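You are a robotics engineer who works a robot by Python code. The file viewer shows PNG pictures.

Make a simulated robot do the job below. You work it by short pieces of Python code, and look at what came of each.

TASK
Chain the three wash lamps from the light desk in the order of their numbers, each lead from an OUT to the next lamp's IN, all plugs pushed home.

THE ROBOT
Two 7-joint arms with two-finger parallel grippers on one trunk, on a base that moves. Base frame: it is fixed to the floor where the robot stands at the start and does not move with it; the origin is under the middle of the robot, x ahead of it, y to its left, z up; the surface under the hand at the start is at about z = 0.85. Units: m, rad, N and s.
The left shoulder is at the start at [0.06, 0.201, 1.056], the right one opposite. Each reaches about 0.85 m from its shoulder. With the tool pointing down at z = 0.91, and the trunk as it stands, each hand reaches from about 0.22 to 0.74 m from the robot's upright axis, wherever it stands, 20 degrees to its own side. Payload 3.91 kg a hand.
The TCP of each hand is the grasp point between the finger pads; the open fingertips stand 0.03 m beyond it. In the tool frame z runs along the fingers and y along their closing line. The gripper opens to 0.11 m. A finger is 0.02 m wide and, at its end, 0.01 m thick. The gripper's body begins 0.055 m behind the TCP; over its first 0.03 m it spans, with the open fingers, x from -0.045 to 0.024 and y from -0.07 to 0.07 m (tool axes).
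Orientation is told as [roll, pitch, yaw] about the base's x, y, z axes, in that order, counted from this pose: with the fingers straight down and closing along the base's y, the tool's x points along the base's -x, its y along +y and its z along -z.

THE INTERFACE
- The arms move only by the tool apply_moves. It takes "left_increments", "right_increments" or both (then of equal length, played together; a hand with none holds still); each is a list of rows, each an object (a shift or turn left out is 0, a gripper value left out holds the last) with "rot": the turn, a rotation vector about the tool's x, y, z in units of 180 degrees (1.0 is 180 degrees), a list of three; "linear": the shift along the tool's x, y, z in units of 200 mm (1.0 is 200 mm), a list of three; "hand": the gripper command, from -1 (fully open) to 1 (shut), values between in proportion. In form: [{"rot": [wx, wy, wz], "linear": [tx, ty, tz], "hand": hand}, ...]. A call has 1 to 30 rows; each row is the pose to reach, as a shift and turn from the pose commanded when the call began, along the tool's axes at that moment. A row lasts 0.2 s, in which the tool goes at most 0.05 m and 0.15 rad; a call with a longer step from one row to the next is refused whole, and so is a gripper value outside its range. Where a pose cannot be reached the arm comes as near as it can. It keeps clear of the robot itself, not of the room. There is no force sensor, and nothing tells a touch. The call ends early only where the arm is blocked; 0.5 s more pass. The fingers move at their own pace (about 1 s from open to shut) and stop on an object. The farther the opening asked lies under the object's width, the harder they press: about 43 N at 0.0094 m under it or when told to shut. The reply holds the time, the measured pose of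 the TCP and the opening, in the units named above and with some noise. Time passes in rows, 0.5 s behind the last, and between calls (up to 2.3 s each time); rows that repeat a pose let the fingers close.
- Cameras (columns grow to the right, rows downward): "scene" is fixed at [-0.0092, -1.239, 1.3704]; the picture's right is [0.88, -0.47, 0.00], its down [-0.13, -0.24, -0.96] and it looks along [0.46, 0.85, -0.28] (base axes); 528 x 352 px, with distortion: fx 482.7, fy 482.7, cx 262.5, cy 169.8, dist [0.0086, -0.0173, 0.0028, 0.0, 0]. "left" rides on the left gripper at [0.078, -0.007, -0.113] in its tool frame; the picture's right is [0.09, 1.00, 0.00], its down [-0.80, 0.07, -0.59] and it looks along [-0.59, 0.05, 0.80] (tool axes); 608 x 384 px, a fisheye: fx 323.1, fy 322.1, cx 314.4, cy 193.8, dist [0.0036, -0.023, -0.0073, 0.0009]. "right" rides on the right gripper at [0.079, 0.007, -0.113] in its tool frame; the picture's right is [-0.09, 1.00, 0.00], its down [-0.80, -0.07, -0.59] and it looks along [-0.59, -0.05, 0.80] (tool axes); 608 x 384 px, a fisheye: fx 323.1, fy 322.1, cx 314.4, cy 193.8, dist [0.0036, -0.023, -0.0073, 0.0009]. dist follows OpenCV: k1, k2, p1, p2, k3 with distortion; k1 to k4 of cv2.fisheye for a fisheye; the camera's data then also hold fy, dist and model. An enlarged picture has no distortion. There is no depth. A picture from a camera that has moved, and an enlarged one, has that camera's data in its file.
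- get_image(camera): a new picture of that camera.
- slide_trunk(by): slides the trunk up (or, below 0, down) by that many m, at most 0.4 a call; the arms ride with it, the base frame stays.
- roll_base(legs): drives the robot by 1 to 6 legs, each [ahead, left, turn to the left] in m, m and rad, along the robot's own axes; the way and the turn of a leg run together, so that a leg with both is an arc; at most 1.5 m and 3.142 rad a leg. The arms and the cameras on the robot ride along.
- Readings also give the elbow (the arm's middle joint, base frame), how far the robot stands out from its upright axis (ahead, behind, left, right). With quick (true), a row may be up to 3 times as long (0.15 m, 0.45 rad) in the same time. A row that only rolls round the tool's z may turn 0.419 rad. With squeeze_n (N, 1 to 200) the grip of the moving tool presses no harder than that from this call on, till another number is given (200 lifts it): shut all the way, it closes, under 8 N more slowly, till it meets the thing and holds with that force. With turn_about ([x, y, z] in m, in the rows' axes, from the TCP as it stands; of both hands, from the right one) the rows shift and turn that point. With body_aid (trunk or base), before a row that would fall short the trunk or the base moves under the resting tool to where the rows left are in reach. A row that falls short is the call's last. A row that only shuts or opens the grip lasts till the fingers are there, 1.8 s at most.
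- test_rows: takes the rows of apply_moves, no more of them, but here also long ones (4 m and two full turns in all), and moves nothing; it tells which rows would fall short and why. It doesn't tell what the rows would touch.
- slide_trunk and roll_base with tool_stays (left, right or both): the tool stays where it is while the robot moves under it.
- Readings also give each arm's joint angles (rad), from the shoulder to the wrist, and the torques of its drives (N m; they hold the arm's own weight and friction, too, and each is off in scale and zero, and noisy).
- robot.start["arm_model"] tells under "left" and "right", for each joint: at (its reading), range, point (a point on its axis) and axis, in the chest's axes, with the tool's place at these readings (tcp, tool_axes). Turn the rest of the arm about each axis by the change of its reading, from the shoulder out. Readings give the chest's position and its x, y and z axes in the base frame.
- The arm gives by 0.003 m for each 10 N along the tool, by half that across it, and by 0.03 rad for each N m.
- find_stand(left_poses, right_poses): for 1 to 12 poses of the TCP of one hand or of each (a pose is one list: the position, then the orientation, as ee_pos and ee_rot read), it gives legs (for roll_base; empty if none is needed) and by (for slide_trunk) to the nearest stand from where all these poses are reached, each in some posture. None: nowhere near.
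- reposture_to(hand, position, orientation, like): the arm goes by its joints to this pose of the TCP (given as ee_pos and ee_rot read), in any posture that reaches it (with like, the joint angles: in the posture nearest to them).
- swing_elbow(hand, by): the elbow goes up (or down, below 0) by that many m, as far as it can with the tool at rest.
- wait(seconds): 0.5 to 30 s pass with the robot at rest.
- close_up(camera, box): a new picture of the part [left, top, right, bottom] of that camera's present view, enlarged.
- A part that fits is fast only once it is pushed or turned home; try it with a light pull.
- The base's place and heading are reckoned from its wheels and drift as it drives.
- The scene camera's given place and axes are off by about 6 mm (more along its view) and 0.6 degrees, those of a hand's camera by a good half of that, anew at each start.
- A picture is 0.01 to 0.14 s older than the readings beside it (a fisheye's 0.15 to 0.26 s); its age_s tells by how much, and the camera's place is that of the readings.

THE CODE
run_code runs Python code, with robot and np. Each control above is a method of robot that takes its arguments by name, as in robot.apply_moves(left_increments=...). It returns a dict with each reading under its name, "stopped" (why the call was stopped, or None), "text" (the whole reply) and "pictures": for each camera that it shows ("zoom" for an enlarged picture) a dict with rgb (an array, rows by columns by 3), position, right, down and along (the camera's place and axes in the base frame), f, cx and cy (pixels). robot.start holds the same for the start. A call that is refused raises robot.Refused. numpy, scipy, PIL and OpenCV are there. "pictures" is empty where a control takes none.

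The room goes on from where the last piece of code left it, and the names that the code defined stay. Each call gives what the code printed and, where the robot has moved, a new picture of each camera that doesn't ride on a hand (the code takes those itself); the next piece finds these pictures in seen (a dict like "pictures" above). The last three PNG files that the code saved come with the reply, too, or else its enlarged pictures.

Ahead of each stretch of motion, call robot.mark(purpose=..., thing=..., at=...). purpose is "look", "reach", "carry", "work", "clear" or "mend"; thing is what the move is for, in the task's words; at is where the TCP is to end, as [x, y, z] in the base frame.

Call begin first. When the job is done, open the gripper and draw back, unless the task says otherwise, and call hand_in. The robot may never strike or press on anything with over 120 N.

Request:
begin()

```text
The code runs in /workdir/runs/start0.
t: 0.0
left_ee_pos: [0.3536, 0.13, 1.24]
left_ee_rot: [0.0, 0.002, 0.001]
left_grip_width: 0.1097
left_joint angles: [-0.611, 0.126, -0.012, 1.426, -0.293, 1.782, 0.564]
left_joint torques: [-2.67, -4.57, 1.64, -5.43, 0.04, -0.02, 0.0]
left_elbow: [0.0966, 0.2953, 1.3789]
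right_ee_pos: [0.3985, -0.2001, 1.1504]
right_ee_rot: [0.001, 0.001, -0.001]
right_grip_width: 0.11
right_joint angles: [-0.086, 0.136, 0.243, 1.611, -0.363, 1.518, 0.368]
right_joint torques: [-3.24, -6.95, 1.12, -5.52, -0.11, 0.04, -0.15]
right_elbow: [0.103, -0.3123, 1.3732]
trunk travel left (down, up): [-0.5, 0.09]
robot x, y, heading: [-0.0029, -0.0009, -0.005]
stands out: [0.446, 0.287, 0.371, 0.385]
chest position: [0.002, -0.0007, 1.0573]
chest axes: [[1.0, 0.0, -0.0013], [0.0, 1.0, 0.0001], [0.0013, -0.0001, 1.0]]
at 0 s; pictures: scene
```

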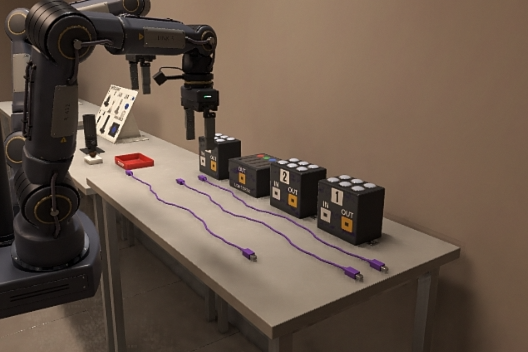

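```python
from PIL import Image
import json
print(robot.start.keys())
print(robot.start['arm_model'])
def save(p,name,scale=1):
    im=Image.fromarray(p['rgb'].astype(np.uint8))
    if scale!=1: im=im.resize((int(im.width*scale),int(im.height*scale)),Image.LANCZOS)
    im.save(name)
def meta(p): return {k:v for k,v in p.items() if k!='rgb'}
L0=robot.get_image(camera='left'); R0=robot.get_image(camera='right')
print(L0['text'])
L0=L0['pictures']['left'];R0=R0['pictures']['right']
print(meta(L0));print(meta(R0))
save(L0,'l.png',2);save(R0,'r.png',2)
z=robot.close_up(camera='scene',box=[180,120,400,290]); print(meta(z['pictures']['zoom']))
save(z['pictures']['zoom'],'z.png')
```

```text
dict_keys(['stopped', 'text', 't', 'left_ee_pos', 'left_ee_rot', 'left_grip_width', 'left_joint angles', 'left_joint torques', 'left_elbow', 'right_ee_pos', 'right_ee_rot', 'right_grip_width', 'right_joint angles', 'right_joint torques', 'right_elbow', 'trunk travel left (down, up)', 'robot x, y, heading', 'stands out', 'chest position', 'chest axes', 'pictures', 'arm_model'])
{'left': {'at': [-0.61052, 0.12531, -0.01222, 1.42681, -0.29287, 1.78285, 0.56409], 'range': [[-2.25147, 2.25147], [-1.46608, 2.05949], [-2.56563, 2.56563], [0.03491, 2.6529], [-2.86234, 2.86234], [-2.00713, 2.00713], [-3.00197, 3.00197]], 'point': [[0.0589, 0.1464, -0.1509], [0.0587, 0.2016, 0.0003], [0.0689, 0.2293, 0.0973], [0.0929, 0.2939, 0.3236], [0.1753, 0.2417, 0.3448], [0.3505, 0.1308, 0.3897], [0.3507, 0.1308, 0.3197]], 'axis': [[-0.0012, 0.343, 0.9393], [0.5736, 0.7697, -0.2804], [-0.1012, -0.2731, -0.9567], [0.5636, 0.7767, -0.2813], [-0.8259, 0.5226, -0.2118], [0.5346, 0.8451, 0.0008], [-0.0017, 0.0001, 1.0]], 'slides': [False, False, False, False, False, False, False], 'tcp': [0.3509, 0.1308, 0.1847], 'tool_axes':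 [[-1.0, -0.0001, -0.0017], [-0.0001, 1.0, -0.0001], [0.0017, -0.0001, -1.0]]}, 'right': {'at': [-0.08482, 0.13561, 0.24243, 1.61146, -0.36373, 1.51879, 0.36896], 'range': [[-2.25147, 2.25147], [-1.46608, 2.05949], [-2.56563, 2.56563], [0.03491, 2.6529], [-2.86234, 2.86234], [-2.00713, 2.00713], [-3.00197, 3.00197]], 'point': [[0.0589, -0.1461, -0.1509], [0.0587, -0.2013, 0.0003], [0.0722, -0.2346, 0.0951], [0.1038, -0.3124, 0.3163], [0.1969, -0.2765, 0.3113], [0.3946, -0.2003, 0.3006], [0.3947, -0.2003, 0.2306]], 'axis': [[0.0012, 0.3428, -0.9394], [-0.0851, 0.936, 0.3414], [0.1336, -0.3289, 0.9349], [-0.3196, 0.8786, 0.3548], [0.9319, 0.3592, -0.0503], [-0.3597, 0.9331, -0.0005], [0.0018, 0.0001, -1.0]], 'slides': [False, False, False, False, False, False, False], 'tcp': [0.395, -0.2003, 0.0956], 'tool_axes': [[-1.0, 0.0011, -0.0018], [0.0011, 1.0, 0.0001], [0.0018, 0.0001, -1.0]]}}
taken
{'position': array([0.2727, 0.1235, 1.3537]), 'right': array([-8.800e-02,  9.961e-01, -6.000e-04]), 'down': array([0.8008, 0.0711, 0.5948]), 'along': array([ 0.5925,  0.0518, -0.8039]), 'f': 323.1, 'cx': 314.4, 'cy': 193.8, 'fy': 322.1, 'dist': array([ 0.0036, -0.023 , -0.0073,  0.0009]), 'model': 'fisheye', 'age_s': 0.24}
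{'position': array([ 0.3187, -0.1924,  1.2625]), 'right': array([0.0891, 0.996 , 0.0015]), 'down': array([ 0.8017, -0.0726,  0.5933]), 'along': array([ 0.5911, -0.0517, -0.805 ]), 'f': 323.1, 'cx': 314.4, 'cy': 193.8, 'fy': 322.1, 'dist': array([ 0.0036, -0.023 , -0.0073,  0.0009]), 'model': 'fisheye', 'age_s': 0.175}
{'position': array([-0.0092, -1.239 ,  1.3704]), 'right': array([ 0.8805, -0.4741,  0.    ]), 'down': array([-0.1313, -0.2438, -0.9609]), 'along': array([ 0.4556,  0.846 , -0.2769]), 'f': 1006.5, 'cx': 206.7, 'cy': 104.0, 'age_s': 0.031}
at 0 s; pictures: l.png, r.png, z.png
```

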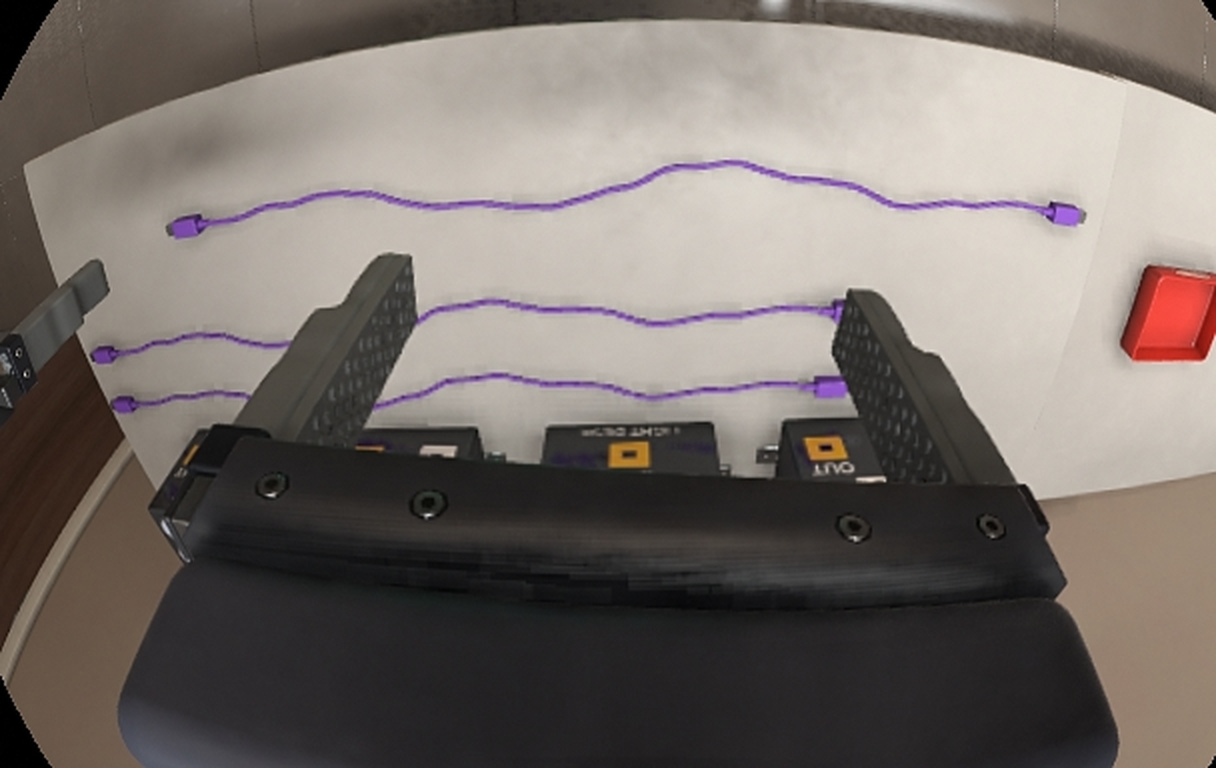

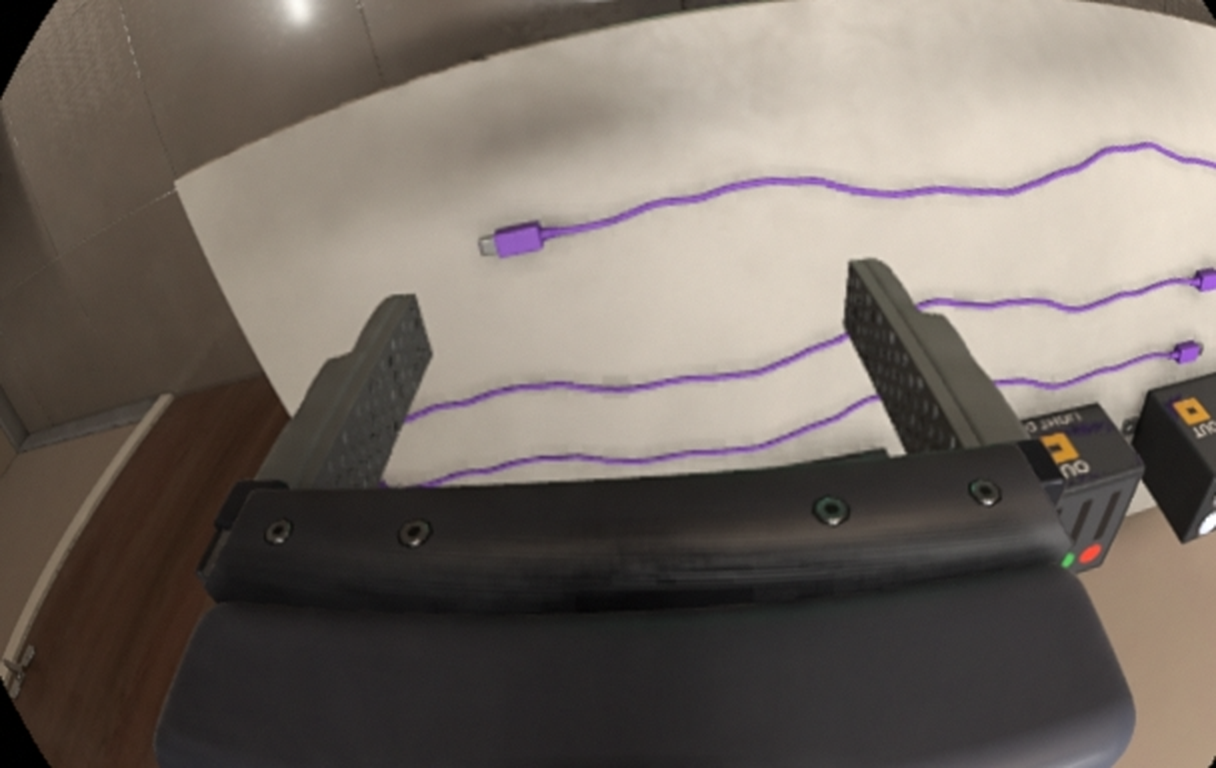

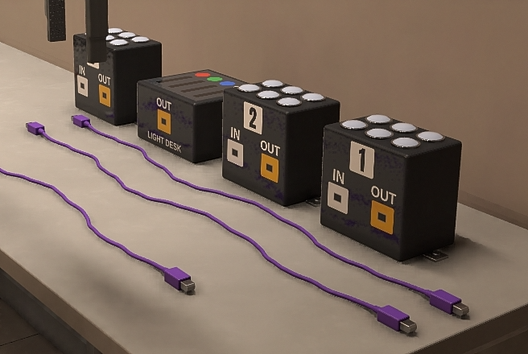

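```python
Z={}
def zoom(cam,box,name,scale=1.5):
    z=robot.close_up(camera=cam,box=box)['pictures']['zoom']; Z[name]=z; save(z,name+'.png',scale); return z
zoom('scene',[305,170,395,250],'s1',2)
zoom('scene',[240,145,330,225],'s2',2)
zoom('scene',[185,122,275,202],'s3',2)
for k in Z: print(k,Z[k]['rgb'].shape,meta(Z[k]))
```

```text
s1 (354, 528, 3) {'position': array([-0.0092, -1.239 ,  1.3704]), 'right': array([ 0.8805, -0.4741,  0.    ]), 'down': array([-0.1313, -0.2438, -0.9609]), 'along': array([ 0.4556,  0.846 , -0.2769]), 'f': 2137.4, 'cx': -123.3, 'cy': -0.5, 'age_s': 0.031}
s2 (354, 528, 3) {'position': array([-0.0092, -1.239 ,  1.3704]), 'right': array([ 0.8805, -0.4741,  0.    ]), 'down': array([-0.1313, -0.2438, -0.9609]), 'along': array([ 0.4556,  0.846 , -0.2769]), 'f': 2137.4, 'cx': 164.3, 'cy': 109.8, 'age_s': 0.031}
s3 (354, 528, 3) {'position': array([-0.0092, -1.239 ,  1.3704]), 'right': array([ 0.8805, -0.4741,  0.    ]), 'down': array([-0.1313, -0.2438, -0.9609]), 'along': array([ 0.4556,  0.846 , -0.2769]), 'f': 2137.4, 'cx': 407.7, 'cy': 211.7, 'age_s': 0.031}
at 0 s; pictures: s1.png, s2.png, s3.png
```

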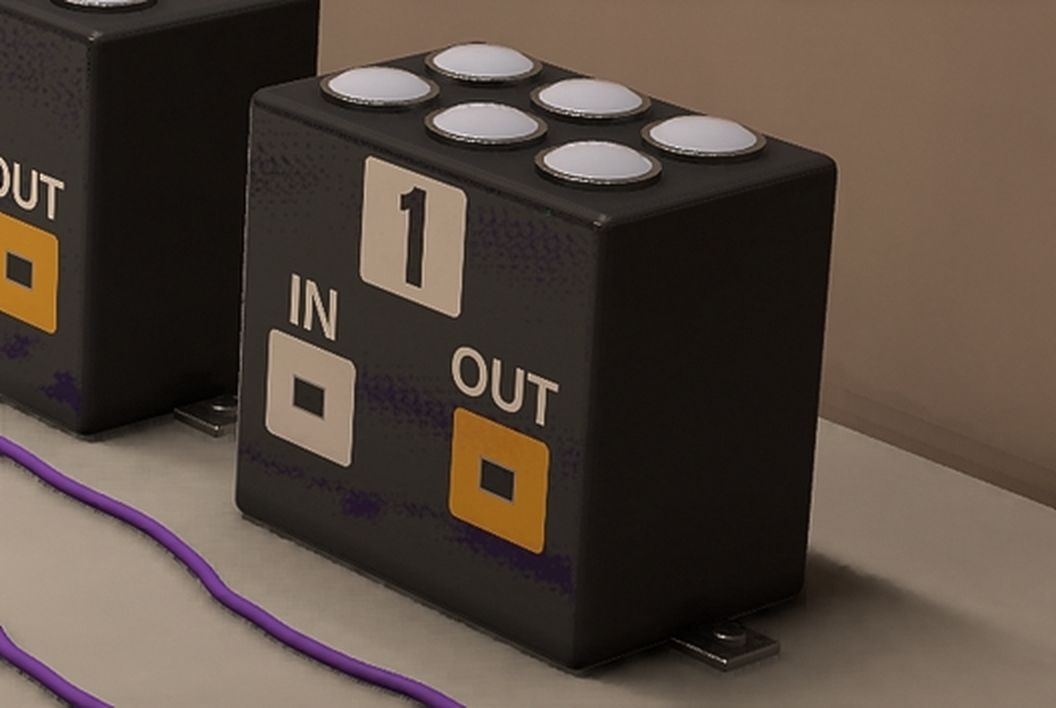

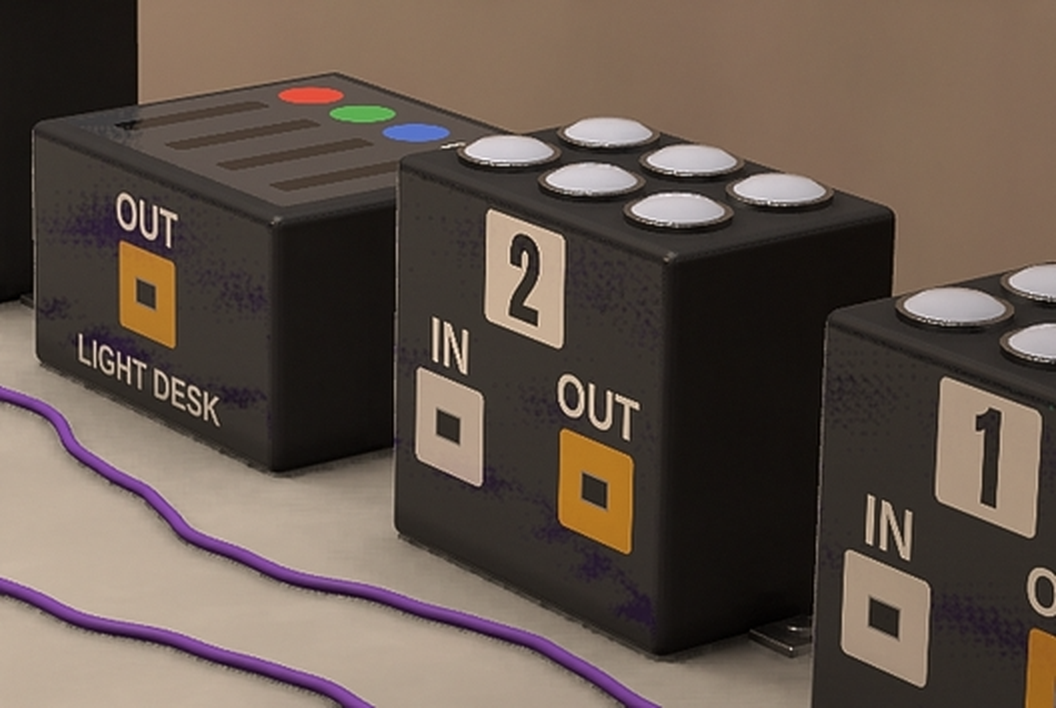

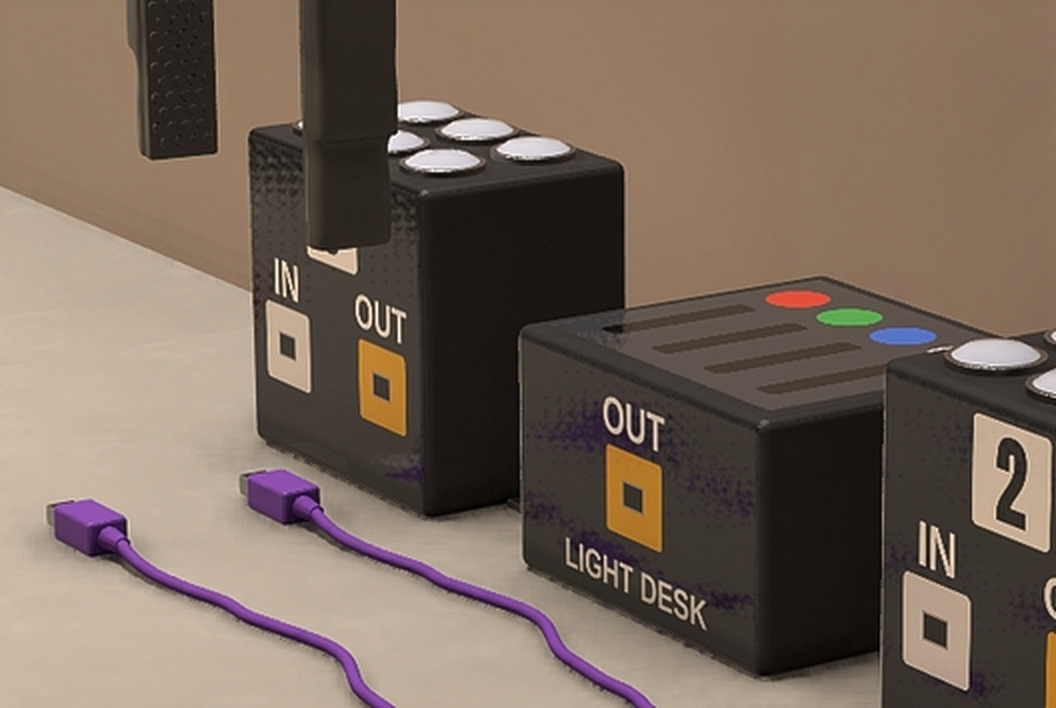

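```python
zoom('scene',[330,245,400,292],'s4',2)
zoom('right',[225,95,300,145],'r1',2)
zoom('scene',[225,235,275,270],'s5',2)
```

```text
at 0 s; pictures: s4.png, r1.png, s5.png
```

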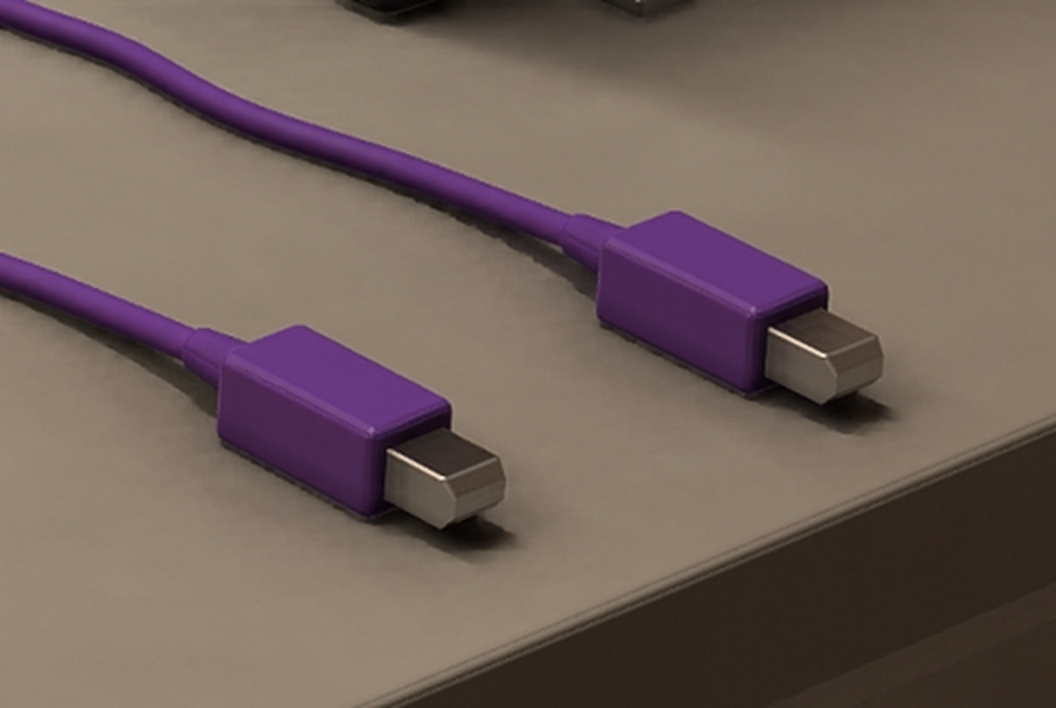

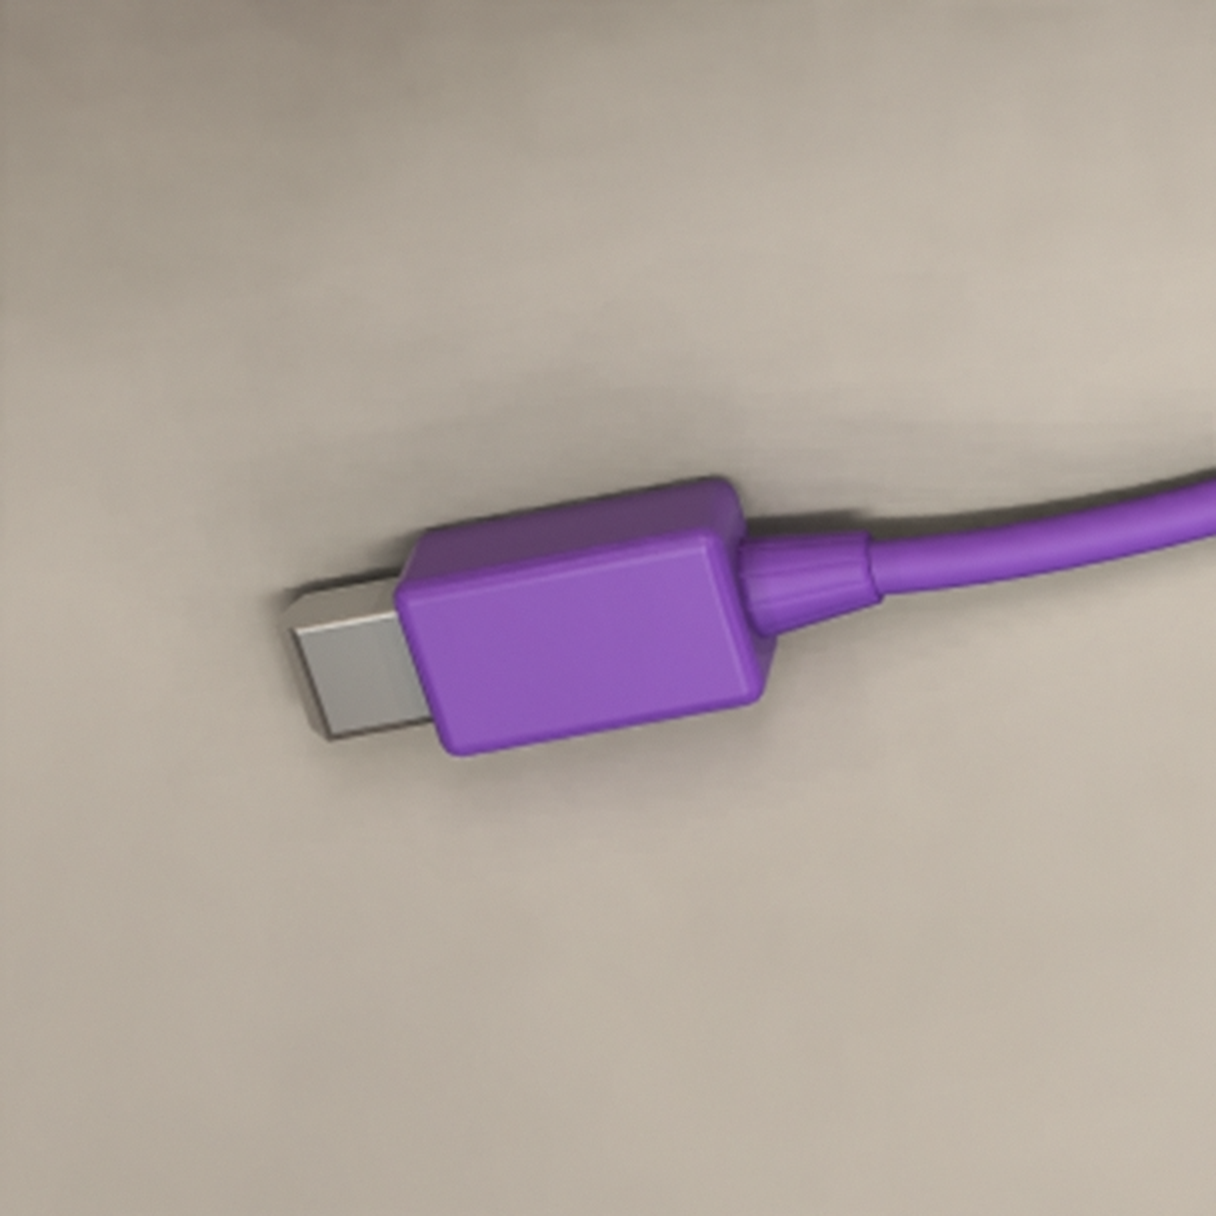

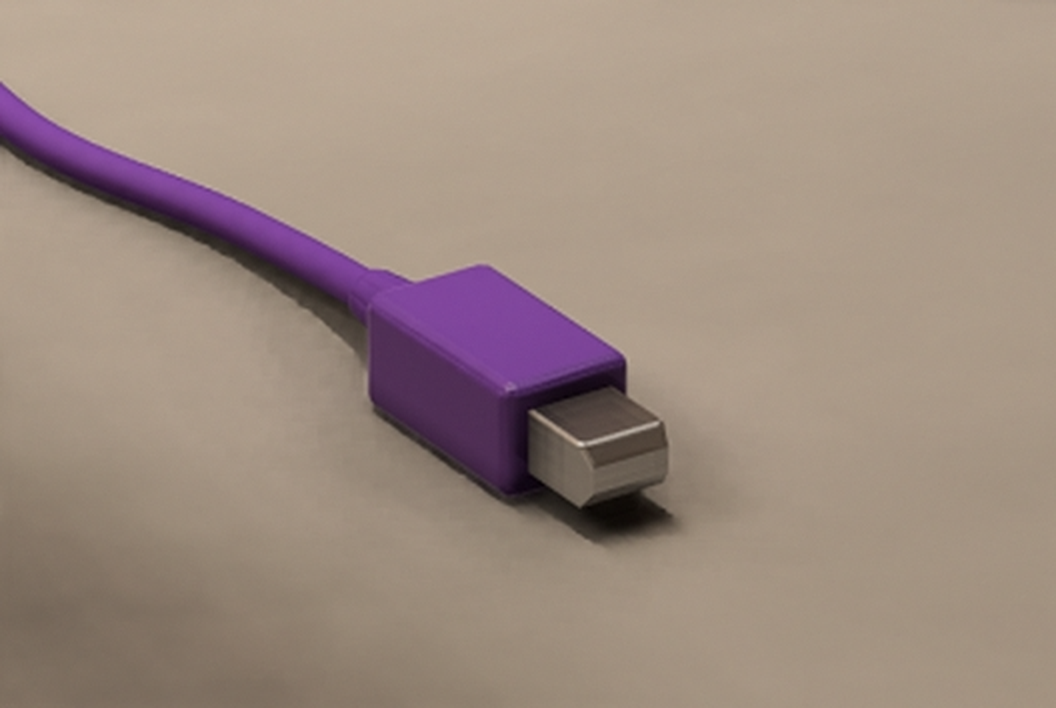

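```python
import cv2
from scipy.spatial.transform import Rotation as Rot
np.set_printoptions(precision=4,suppress=True,linewidth=150)
for k in ['s4','r1','s5']: print(k,Z[k]['rgb'].shape,meta(Z[k]))
S0=robot.start['pictures']['scene']; print(meta(S0))
def camR(p):
    M=np.stack([p['right'],p['down'],p['along']],1).astype(float)
    u,s,vt=np.linalg.svd(M); return u@vt
def ray(p,uv):
    uv=np.array(uv,float); f=p['f']; fy=p.get('fy',f)
    K=np.array([[f,0,p['cx']],[0,fy,p['cy']],[0,0,1.]])
    if p.get('model')=='fisheye':
        x=(uv[0]-p['cx'])/f;y=(uv[1]-p['cy'])/fy; td=np.hypot(x,y); th=td;k=p['dist']
        for _ in range(30): th=td/(1+k[0]*th**2+k[1]*th**4+k[2]*th**6+k[3]*th**8)
        d=np.array([x/td*np.sin(th),y/td*np.sin(th),np.cos(th)])
    elif 'dist' in p:
        n=cv2.undistortPoints(uv.reshape(1,1,2),K,np.array(p['dist'],float)).ravel(); d=np.array([n[0],n[1],1])
    else: d=np.array([(uv[0]-p['cx'])/f,(uv[1]-p['cy'])/fy,1])
    d=camR(p)@d; return np.array(p['position'],float),d/np.linalg.norm(d)
def proj(p,X):
    X=np.atleast_2d(X); c=(X-p['position'])@camR(p); f=p['f']; fy=p.get('fy',f)
    if p.get('model')=='fisheye':
        r=np.hypot(c[:,0],c[:,1]); th=np.arctan2(r,c[:,2]);k=p['dist']
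        td=th*(1+k[0]*th**2+k[1]*th**4+k[2]*th**6+k[3]*th**8)
        return np.stack([f*td*c[:,0]/r+p['cx'],fy*td*c[:,1]/r+p['cy']],1)
    if 'dist' in p:
        K=np.array([[f,0,p['cx']],[0,fy,p['cy']],[0,0,1.]])
        return cv2.projectPoints(c,np.zeros(3),np.zeros(3),K,np.array(p['dist'],float))[0].reshape(-1,2)
    return np.stack([f*c[:,0]/c[:,2]+p['cx'],fy*c[:,1]/c[:,2]+p['cy']],1)
def onz(p,uv,z):
    o,d=ray(p,uv); return o+d*(z-o[2])/d[2]
def onx(p,uv,x):
    o,d=ray(p,uv); return o+d*(x-o[0])/d[0]
def tri(obs):
    A=np.zeros((3,3));b=np.zeros(3);rs=[ray(p,uv) for p,uv in obs]
    for o,d in rs:
        M=np.eye(3)-np.outer(d,d);A+=M;b+=M@o
    X=np.linalg.solve(A,b); return X,[round(float(np.linalg.norm(np.cross(X-o,d))),4) for o,d in rs]
h=lambda u,v,s=2:((u+.5)/s-.5,(v+.5)/s-.5)
# plug A right: top corners
cr={'fn':[h(403,599),h(508,390)],'ff':[h(455,748),h(622,358)],'bn':[h(709,539),h(374,296)],'bf':[h(755,697),h(484,268)]}
for k,(a,b) in cr.items(): print(k,tri([(Z['r1'],a),(Z['s5'],b)]))
print('desk out',tri([(L0,h(628,454)),(R0,h(1058,447)),(Z['s3'],h(632,497)),(Z['s2'],h(146,294))]))
print('3 out',tri([(L0,h(825,447)),(R0,h(1190,410)),(Z['s3'],h(381,388))]))
for nm,uv in {'A_R':(186,226),'A_L':(1064,213),'B_R':(104,354),'C_R':(124,404),'C_L':(830,386),'B_L':(848,310)}.items(): print(nm,onz(L0,h(*uv),0.862))
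for uv in [(25,165),(600,20),(1125,85),(1040,500),(150,500)]: print('table',onz(L0,h(*uv),0.85))
```

```text
s4 (354, 528, 3) {'position': array([-0.0092, -1.239 ,  1.3704]), 'right': array([ 0.8805, -0.4741,  0.    ]), 'down': array([-0.1313, -0.2438, -0.9609]), 'along': array([ 0.4556,  0.846 , -0.2769]), 'f': 3643.0, 'cx': -508.3, 'cy': -565.4, 'age_s': 0.031}
r1 (608, 608, 3) {'position': array([ 0.3187, -0.1924,  1.2625]), 'right': array([0.0891, 0.996 , 0.0015]), 'down': array([ 0.8017, -0.0726,  0.5933]), 'along': array([ 0.5911, -0.0517, -0.805 ]), 'f': 2268.1, 'cx': 687.9, 'cy': 845.9, 'age_s': 0.175}
s5 (354, 528, 3) {'position': array([-0.0092, -1.239 ,  1.3704]), 'right': array([ 0.8805, -0.4741,  0.    ]), 'down': array([-0.1313, -0.2438, -0.9609]), 'along': array([ 0.4556,  0.846 , -0.2769]), 'f': 4900.7, 'cx': 390.8, 'cy': -661.1, 'age_s': 0.031}
{'position': array([-0.0092, -1.239 ,  1.3704]), 'right': array([ 0.8805, -0.4741,  0.    ]), 'down': array([-0.1313, -0.2438, -0.9609]), 'along': array([ 0.4556,  0.846 , -0.2769]), 'f': 482.7, 'cx': 262.5, 'cy': 169.8, 'fy': 482.7, 'dist': array([ 0.0086, -0.0173,  0.0028,  0.    ,  0.    ]), 'model': 'radial', 'age_s': 0.031}
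fn (array([ 0.4709, -0.2951,  0.8589]), [0.0086, 0.0086])
ff (array([ 0.4864, -0.2935,  0.8589]), [0.0082, 0.0082])
bn (array([ 0.4676, -0.2657,  0.8593]), [0.0085, 0.0085])
bf (array([ 0.4833, -0.2641,  0.8591]), [0.0086, 0.0086])
desk out (array([0.6723, 0.1591, 0.9001]), [0.0093, 0.0095, 0.0094, 0.0094])
3 out (array([0.6534, 0.3459, 0.9002]), [0.0059, 0.0088, 0.014])
A_R [ 0.4806 -0.2822  0.862 ]
A_L [0.3958 0.5418 0.862 ]
B_R [ 0.64  -0.473  0.862]
C_R [ 0.7156 -0.4711  0.862 ]
C_L [0.6152 0.35   0.862 ]
B_L [0.5298 0.3445 0.862 ]
table [ 0.391  -0.5519  0.85  ]
table [0.3069 0.1044 0.85  ]
table [0.252  0.5851 0.85  ]
table [0.7825 0.7243 0.85  ]
table [ 0.9103 -0.5266  0.85  ]
at 0 s; pictures: none, as the robot has not moved
```

```python
def zat(cam,p,X,half,name,scale=1,asp=None):
    u,v=proj(p,np.array(X,float))[0]
    hy=half if cam!='scene' else half*2/3
    W,H=(528,352) if cam=='scene' else (608,384)
    box=[max(0,u-half),max(0,v-hy),min(W,u+half),min(H,v+hy)]
    z=robot.close_up(camera=cam,box=[int(round(b)) for b in box])['pictures']['zoom']; Z[name]=z; return z
def montage(names,fn,cols=2,scale=1):
    ims=[Z[n]['rgb'] for n in names]; H=max(i.shape[0] for i in ims);W=max(i.shape[1] for i in ims)
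    rows=(len(ims)+cols-1)//cols; M=np.zeros((rows*H,cols*W,3),np.uint8)
    for i,im in enumerate(ims): M[i//cols*H:i//cols*H+im.shape[0],i%cols*W:i%cols*W+im.shape[1]]=im
    if scale!=1: M=cv2.resize(M,None,fx=scale,fy=scale,interpolation=cv2.INTER_CUBIC)
    Image.fromarray(M).save(fn)
def zb(cam,u,v,half,name):
    hy=half if cam!='scene' else half*2/3
    W,H=(528,352) if cam=='scene' else (608,384)
    box=[max(0,u-half),max(0,v-hy),min(W,u+half),min(H,v+hy)]
    z=robot.close_up(camera=cam,box=[int(round(b)) for b in box])['pictures']['zoom']; Z[name]=z; return z
zb('left',314,222,35,'l_desk');zb('left',412,220,35,'l_3');zb('left',200,222,40,'l_2');zb('left',93,113,25,'l_AR')
montage(['l_desk','l_3','l_2','l_AR'],'m1.png')
zb('left',532,106,25,'l_AL');zb('left',57,190,28,'l_BCR');zb('left',415,175,35,'l_BCL');zb('left',35,130,35,'l_rf')
montage(['l_AL','l_BCR','l_BCL','l_rf'],'m2.png')
zb('right',529,222,35,'r_desk');zb('right',585,205,22,'r_3');zb('right',585,160,22,'r_BCL');zb('right',90,92,25,'r_corner')
montage(['r_desk','r_3','r_BCL','r_corner'],'m3.png')
```

```text
at 0 s; pictures: m1.png, m2.png, m3.png
```

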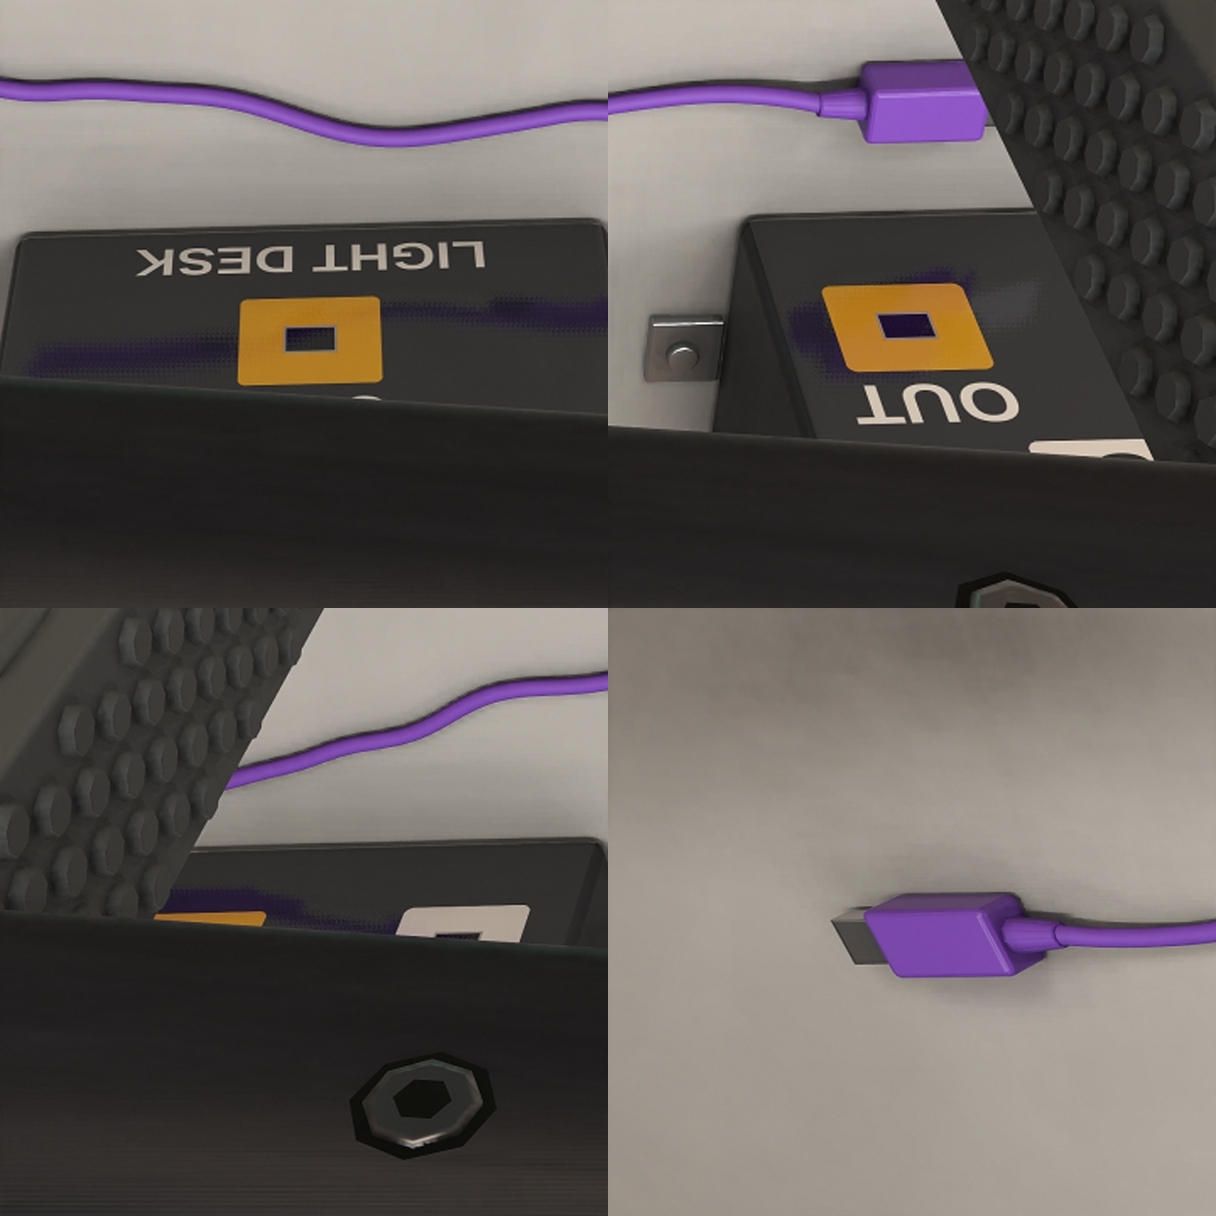

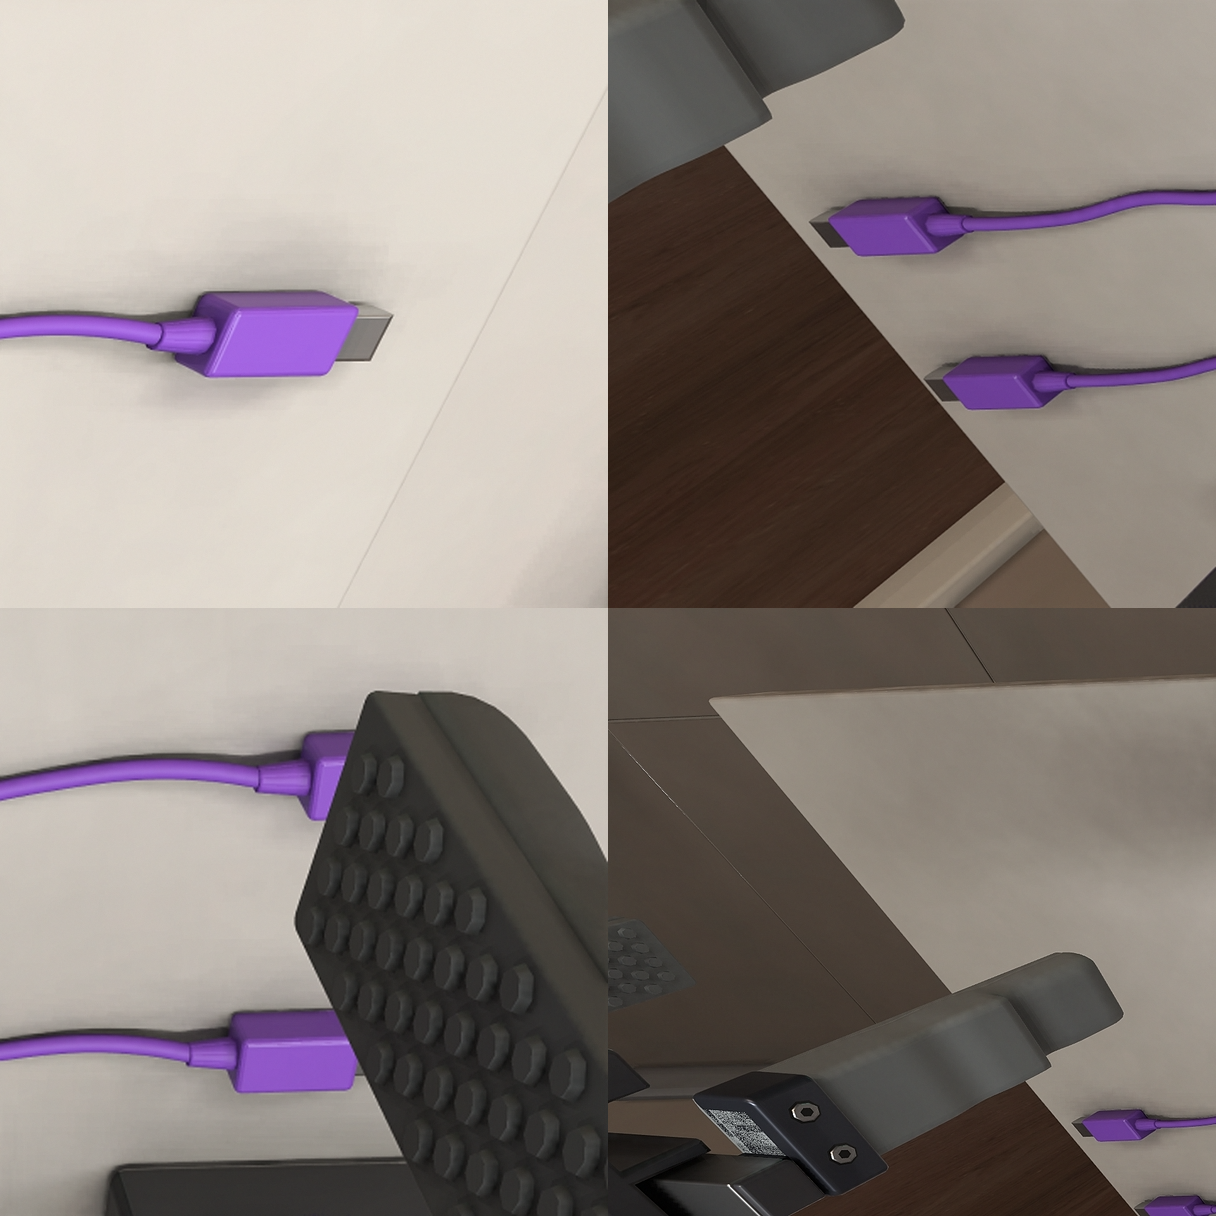

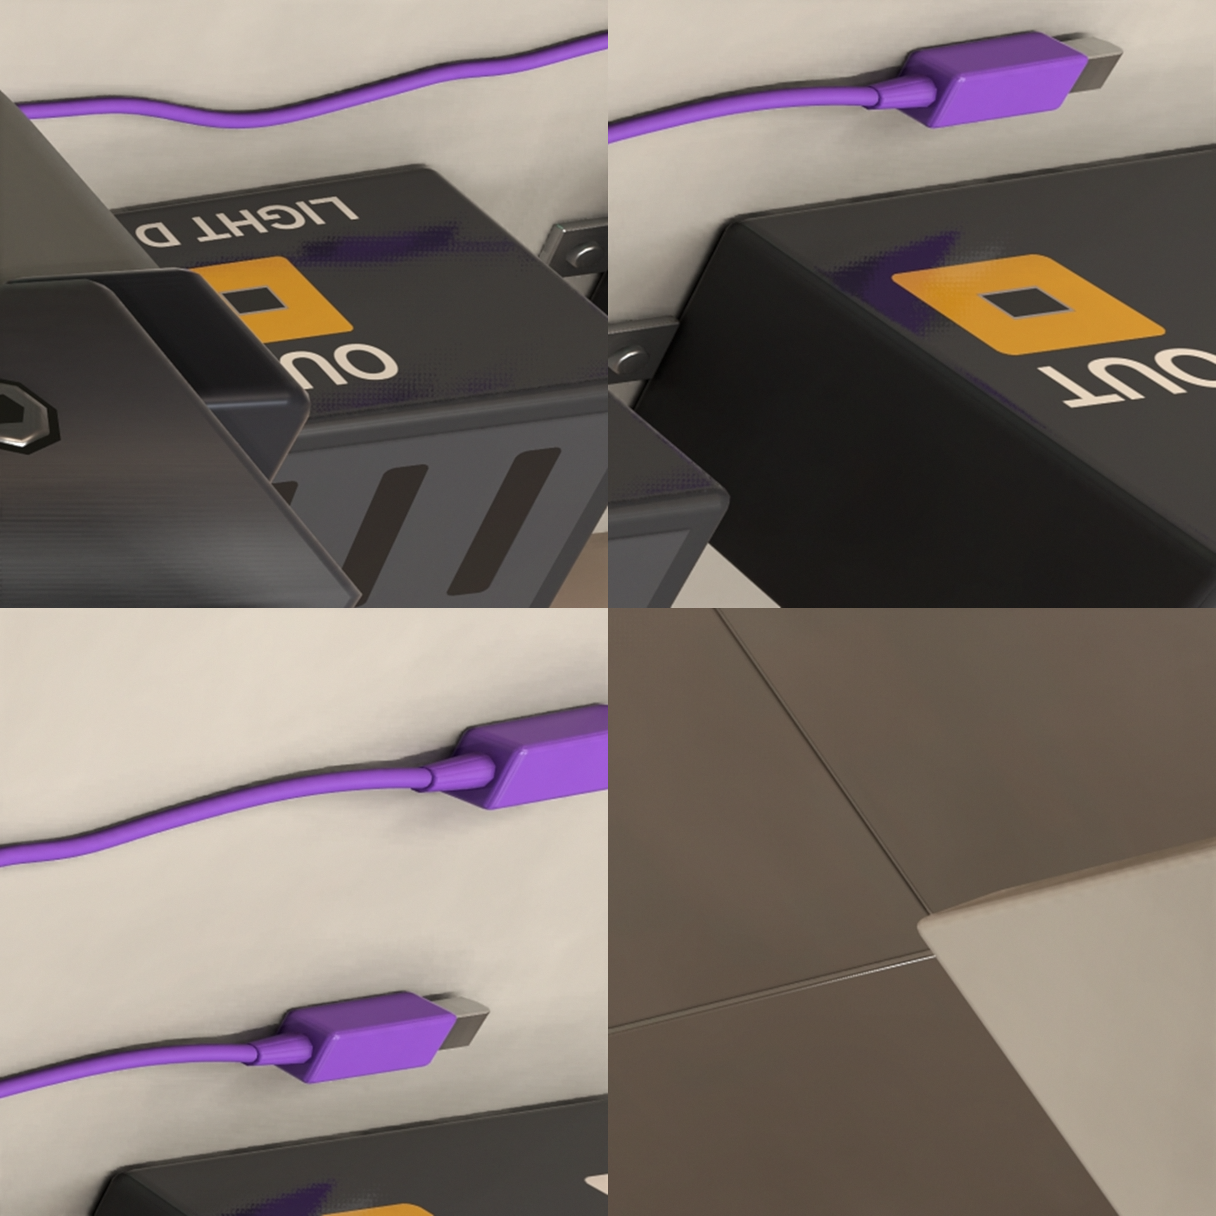

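```python
zb('scene',128,173,36,'s_AL');zb('scene',272,327,36,'s_corner');zb('scene',192,178,36,'s_BCL');zb('scene',208,160,36,'s_3')
zb('scene',243,178,36,'s_desk');zb('scene',285,197,36,'s_2');zb('scene',336,219,36,'s_1');zb('scene',200,135,36,'s_rf')
montage(['s_AL','s_corner','s_BCL','s_3'],'m1.png',scale=1)
montage(['s_desk','s_2','s_1','s_rf'],'m2.png',scale=1)
print([ (k,Z[k]['rgb'].shape,Z[k]['f']) for k in Z])
for i in range(3):
    r=robot.get_image(camera='right'); print({k:v for k,v in r.items() if k not in('pictures',)}, meta(r['pictures']['right']))
```

```text
[('s1', (354, 528, 3), 2137.4), ('s2', (354, 528, 3), 2137.4), ('s3', (354, 528, 3), 2137.4), ('s4', (354, 528, 3), 3643.0), ('r1', (608, 608, 3), 2268.1), ('s5', (354, 528, 3), 4900.7), ('l_desk', (608, 608, 3), 2268.1), ('l_3', (608, 608, 3), 2268.1), ('l_2', (608, 608, 3), 2077.7), ('l_AR', (608, 608, 3), 1916.7), ('l_AL', (608, 608, 3), 1927.5), ('l_BCR', (608, 608, 3), 1541.2), ('l_BCL', (608, 608, 3), 2268.1), ('l_rf', (608, 608, 3), 838.0), ('r_desk', (608, 608, 3), 1582.4), ('r_3', (608, 608, 3), 1753.7), ('r_BCL', (608, 608, 3), 1667.8), ('r_corner', (608, 608, 3), 1760.5), ('s_AL', (354, 528, 3), 3539.5), ('s_corner', (354, 528, 3), 3547.7), ('s_BCL', (354, 528, 3), 3539.5), ('s_3', (354, 528, 3), 3539.5), ('s_desk', (354, 528, 3), 3539.5), ('s_2', (354, 528, 3), 3539.5), ('s_1', (354, 528, 3), 3539.5), ('s_rf', (354, 528, 3), 3539.5)]
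{'stopped': None, 'text': 'taken', 'taken': ''} {'position': array([ 0.3187, -0.1924,  1.2625]), 'right': array([0.0891, 0.996 , 0.0015]), 'down': array([ 0.8017, -0.0726,  0.5933]), 'along': array([ 0.5911, -0.0517, -0.805 ]), 'f': 323.1, 'cx': 314.4, 'cy': 193.8, 'fy': 322.1, 'dist': array([ 0.0036, -0.023 , -0.0073,  0.0009]), 'model': 'fisheye', 'age_s': 0.175}
{'stopped': None, 'text': 'taken', 'taken': ''} {'position': array([ 0.3187, -0.1924,  1.2625]), 'right': array([0.0891, 0.996 , 0.0015]), 'down': array([ 0.8017, -0.0726,  0.5933]), 'along': array([ 0.5911, -0.0517, -0.805 ]), 'f': 323.1, 'cx': 314.4, 'cy': 193.8, 'fy': 322.1, 'dist': array([ 0.0036, -0.023 , -0.0073,  0.0009]), 'model': 'fisheye', 'age_s': 0.175}
{'stopped': None, 'text': 'taken', 'taken': ''} {'position': array([ 0.3187, -0.1924,  1.2625]), 'right': array([0.0891, 0.996 , 0.0015]), 'down': array([ 0.8017, -0.0726,  0.5933]), 'along': array([ 0.5911, -0.0517, -0.805 ]), 'f': 323.1, 'cx': 314.4, 'cy': 193.8, 'fy': 322.1, 'dist': array([ 0.0036, -0.023 , -0.0073,  0.0009]), 'model': 'fisheye', 'age_s': 0.175}
at 0 s; pictures: m1.png, m2.png
```

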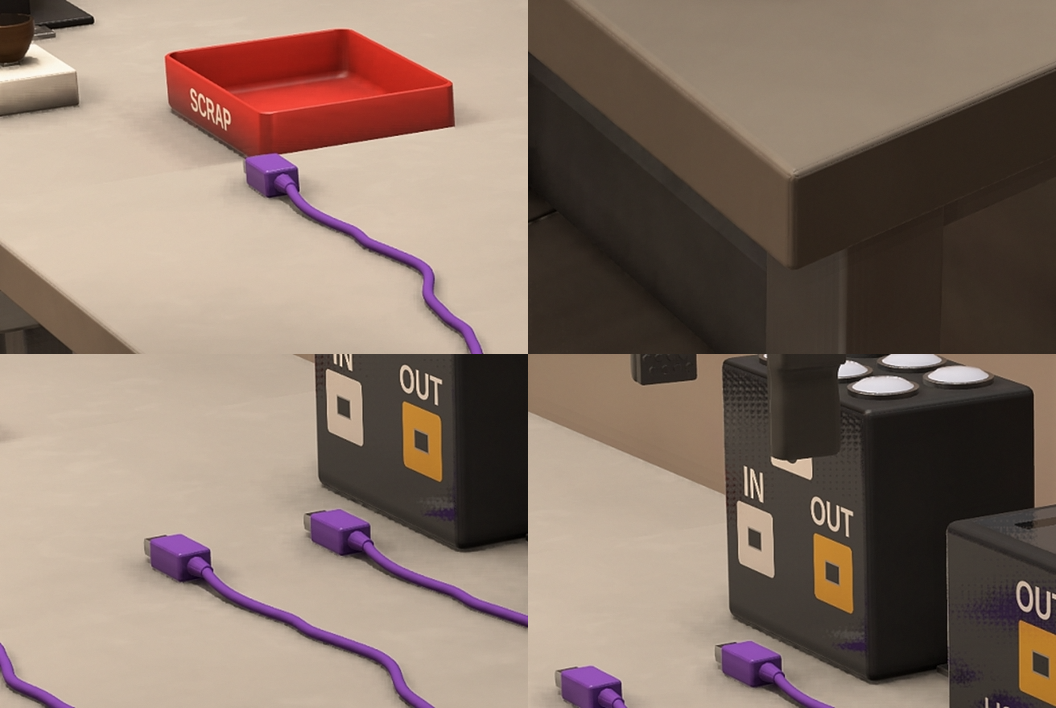

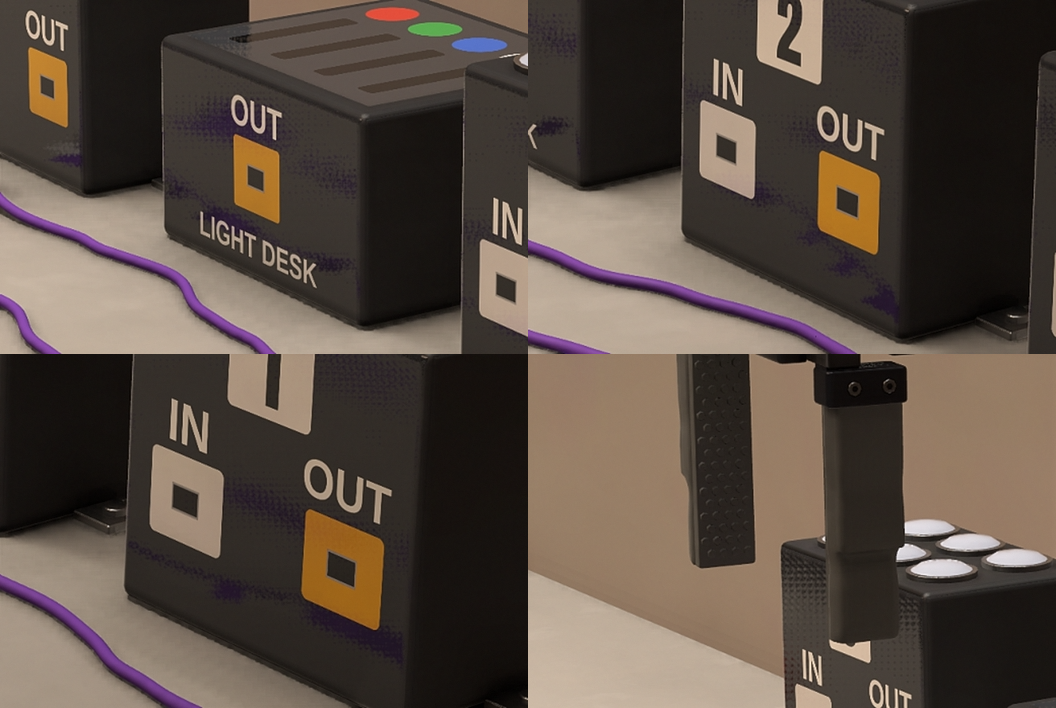

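```python
from scipy.optimize import least_squares
from scipy.ndimage import map_coordinates, gaussian_filter
from scipy.spatial import ConvexHull
for k in Z: Z[k]['cam']={'s':'scene','l':'left','r':'right'}[k[0]]
L0['cam']='left';R0['cam']='right';S0['cam']='scene'
CAL={c:np.zeros(6) for c in ['scene','left','right']}
def corr(p,c=None):
    c=CAL[p['cam']] if c is None else c
    R=camR(p); q=dict(p); R2=R@Rot.from_rotvec(c[3:]).as_matrix()
    q['position']=np.array(p['position'])+R@c[:3]; q['right'],q['down'],q['along']=R2.T
    return q
pts={
'desk':[('l_desk',(310,339)),('s_desk',(255,178)),('r_desk',(250,302))],
'3o':[('l_3',(298,326)),('r_3',(420,302)),('s_3',(304,219))],
'AR':[('l_AR',(333,335)),('r1',h(580,645)),('s5',h(497,327))],
'AL':[('l_AL',(283,341)),('s_AL',(271,162))],
'BR':[('l_BCR',(274,235)),('s4',h(336,379))],
'CR':[('l_BCR',(385,390)),('s4',h(713,263))],
'CL':[('l_3',(320,115)),('r_3',(403,91)),('s_BCL',(340,166))],
'corner':[('l_rf',(103,93)),('r_corner',(312,318)),('s_corner',(265,177))],
}
names=list(pts)
X0=np.array([tri([(Z[i],uv) for i,uv in pts[n]])[0] for n in names])
sig={'scene':np.array([.005,.005,.008,.007,.007,.007]),'left':np.array([.003]*3+[.004]*3),'right':np.array([.003]*3+[.004]*3)}
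def res(v):
    cal={c:v[6*i:6*i+6] for i,c in enumerate(CAL)}; X=v[18:-1].reshape(-1,3); r=[]
    for c in cal: r+=list(cal[c]/sig[c])
    for n,x in zip(names,X):
        for i,uv in pts[n]: r+=list((proj(corr(Z[i],cal[Z[i]['cam']]),x)[0]-uv)/2.0)
        if n in('AR','AL','BR','CR','CL'): r.append((x[2]-v[-1])/0.0003)
    return np.array(r)
s=least_squares(res,np.r_[np.zeros(18),X0.ravel(),0.86],x_scale=0.001)
print(s.cost,s.x[:18].reshape(3,6));
for n,x in zip(names,s.x[18:-1].reshape(-1,3)): print(n,x)
print(s.fun[18:].round(1))
C=np.linalg.inv(s.jac.T@s.jac);print(np.sqrt(np.diag(C))[18:])
for i,c in enumerate(CAL): CAL[c]=s.x[6*i:6*i+6].copy()
P0=dict(zip(names,s.x[18:-1].reshape(-1,3)))
cr={'fn':[h(403,599),h(508,390)],'ff':[h(455,748),h(622,358)],'bn':[h(709,539),h(374,296)],'bf':[h(755,697),h(484,268)],'nose_n':[h(296,629),h(581,444)],'nose_f':[h(333,737),h(661,421)]}
for k,(a,b) in cr.items(): print(k,tri([(corr(Z['r1']),a),(corr(Z['s5']),b)]))
```

```text
4.413033303591353 [[ 0.0028 -0.004   0.0001  0.0021  0.0092 -0.0054]
 [ 0.0007 -0.0006  0.0015  0.0006 -0.0012  0.0005]
 [-0.0007 -0.001  -0.0009  0.0004 -0.0013 -0.003 ]]
desk [0.6865 0.1605 0.8983]
3o [0.6631 0.3504 0.8985]
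AR [ 0.4832 -0.2832  0.8619]
AL [0.3986 0.5467 0.862 ]
BR [ 0.6448 -0.4782  0.862 ]
CR [ 0.7204 -0.4753  0.8619]
CL [0.6196 0.3537 0.862 ]
corner [ 0.3914 -0.56    0.8451]
[-0.3 -0.1  1.   0.   0.6 -0.5  0.1 -0.4 -0.1  0.2  0.2 -0.3  0.   0.3 -0.2 -0.  -0.3 -0.2 -0.2 -0.   0.3 -0.6  0.6  0.1  0.1 -0.1  0.   0.1  0.1
 -0.2  0.3 -0.2 -0.  -0.1  0.2 -0.1 -0.2  0.  -0.1 -0.2  0.1  0.1 -0.6 -0.   0.1  0.2 -0.1]
[0.0035 0.003  0.0033 0.0037 0.0039 0.0033 0.0025 0.0025 0.0033 0.0029 0.0051 0.0033 0.0032 0.0032 0.0033 0.0035 0.0033 0.0033 0.0035 0.0039 0.0033
 0.0025 0.0035 0.0033 0.0033]
fn (array([ 0.4772, -0.2986,  0.8617]), [0.0002, 0.0002])
ff (array([ 0.4928, -0.2971,  0.8614]), [0.0001, 0.0001])
bn (array([ 0.4739, -0.2692,  0.8621]), [0.0, 0.0])
bf (array([ 0.4898, -0.2676,  0.8617]), [0.0002, 0.0002])
nose_n (array([ 0.4806, -0.3102,  0.8588]), [0.0, 0.0])
nose_f (array([ 0.4918, -0.3092,  0.8587]), [0.0, 0.0])
at 0 s; pictures: none, as the robot has not moved
```

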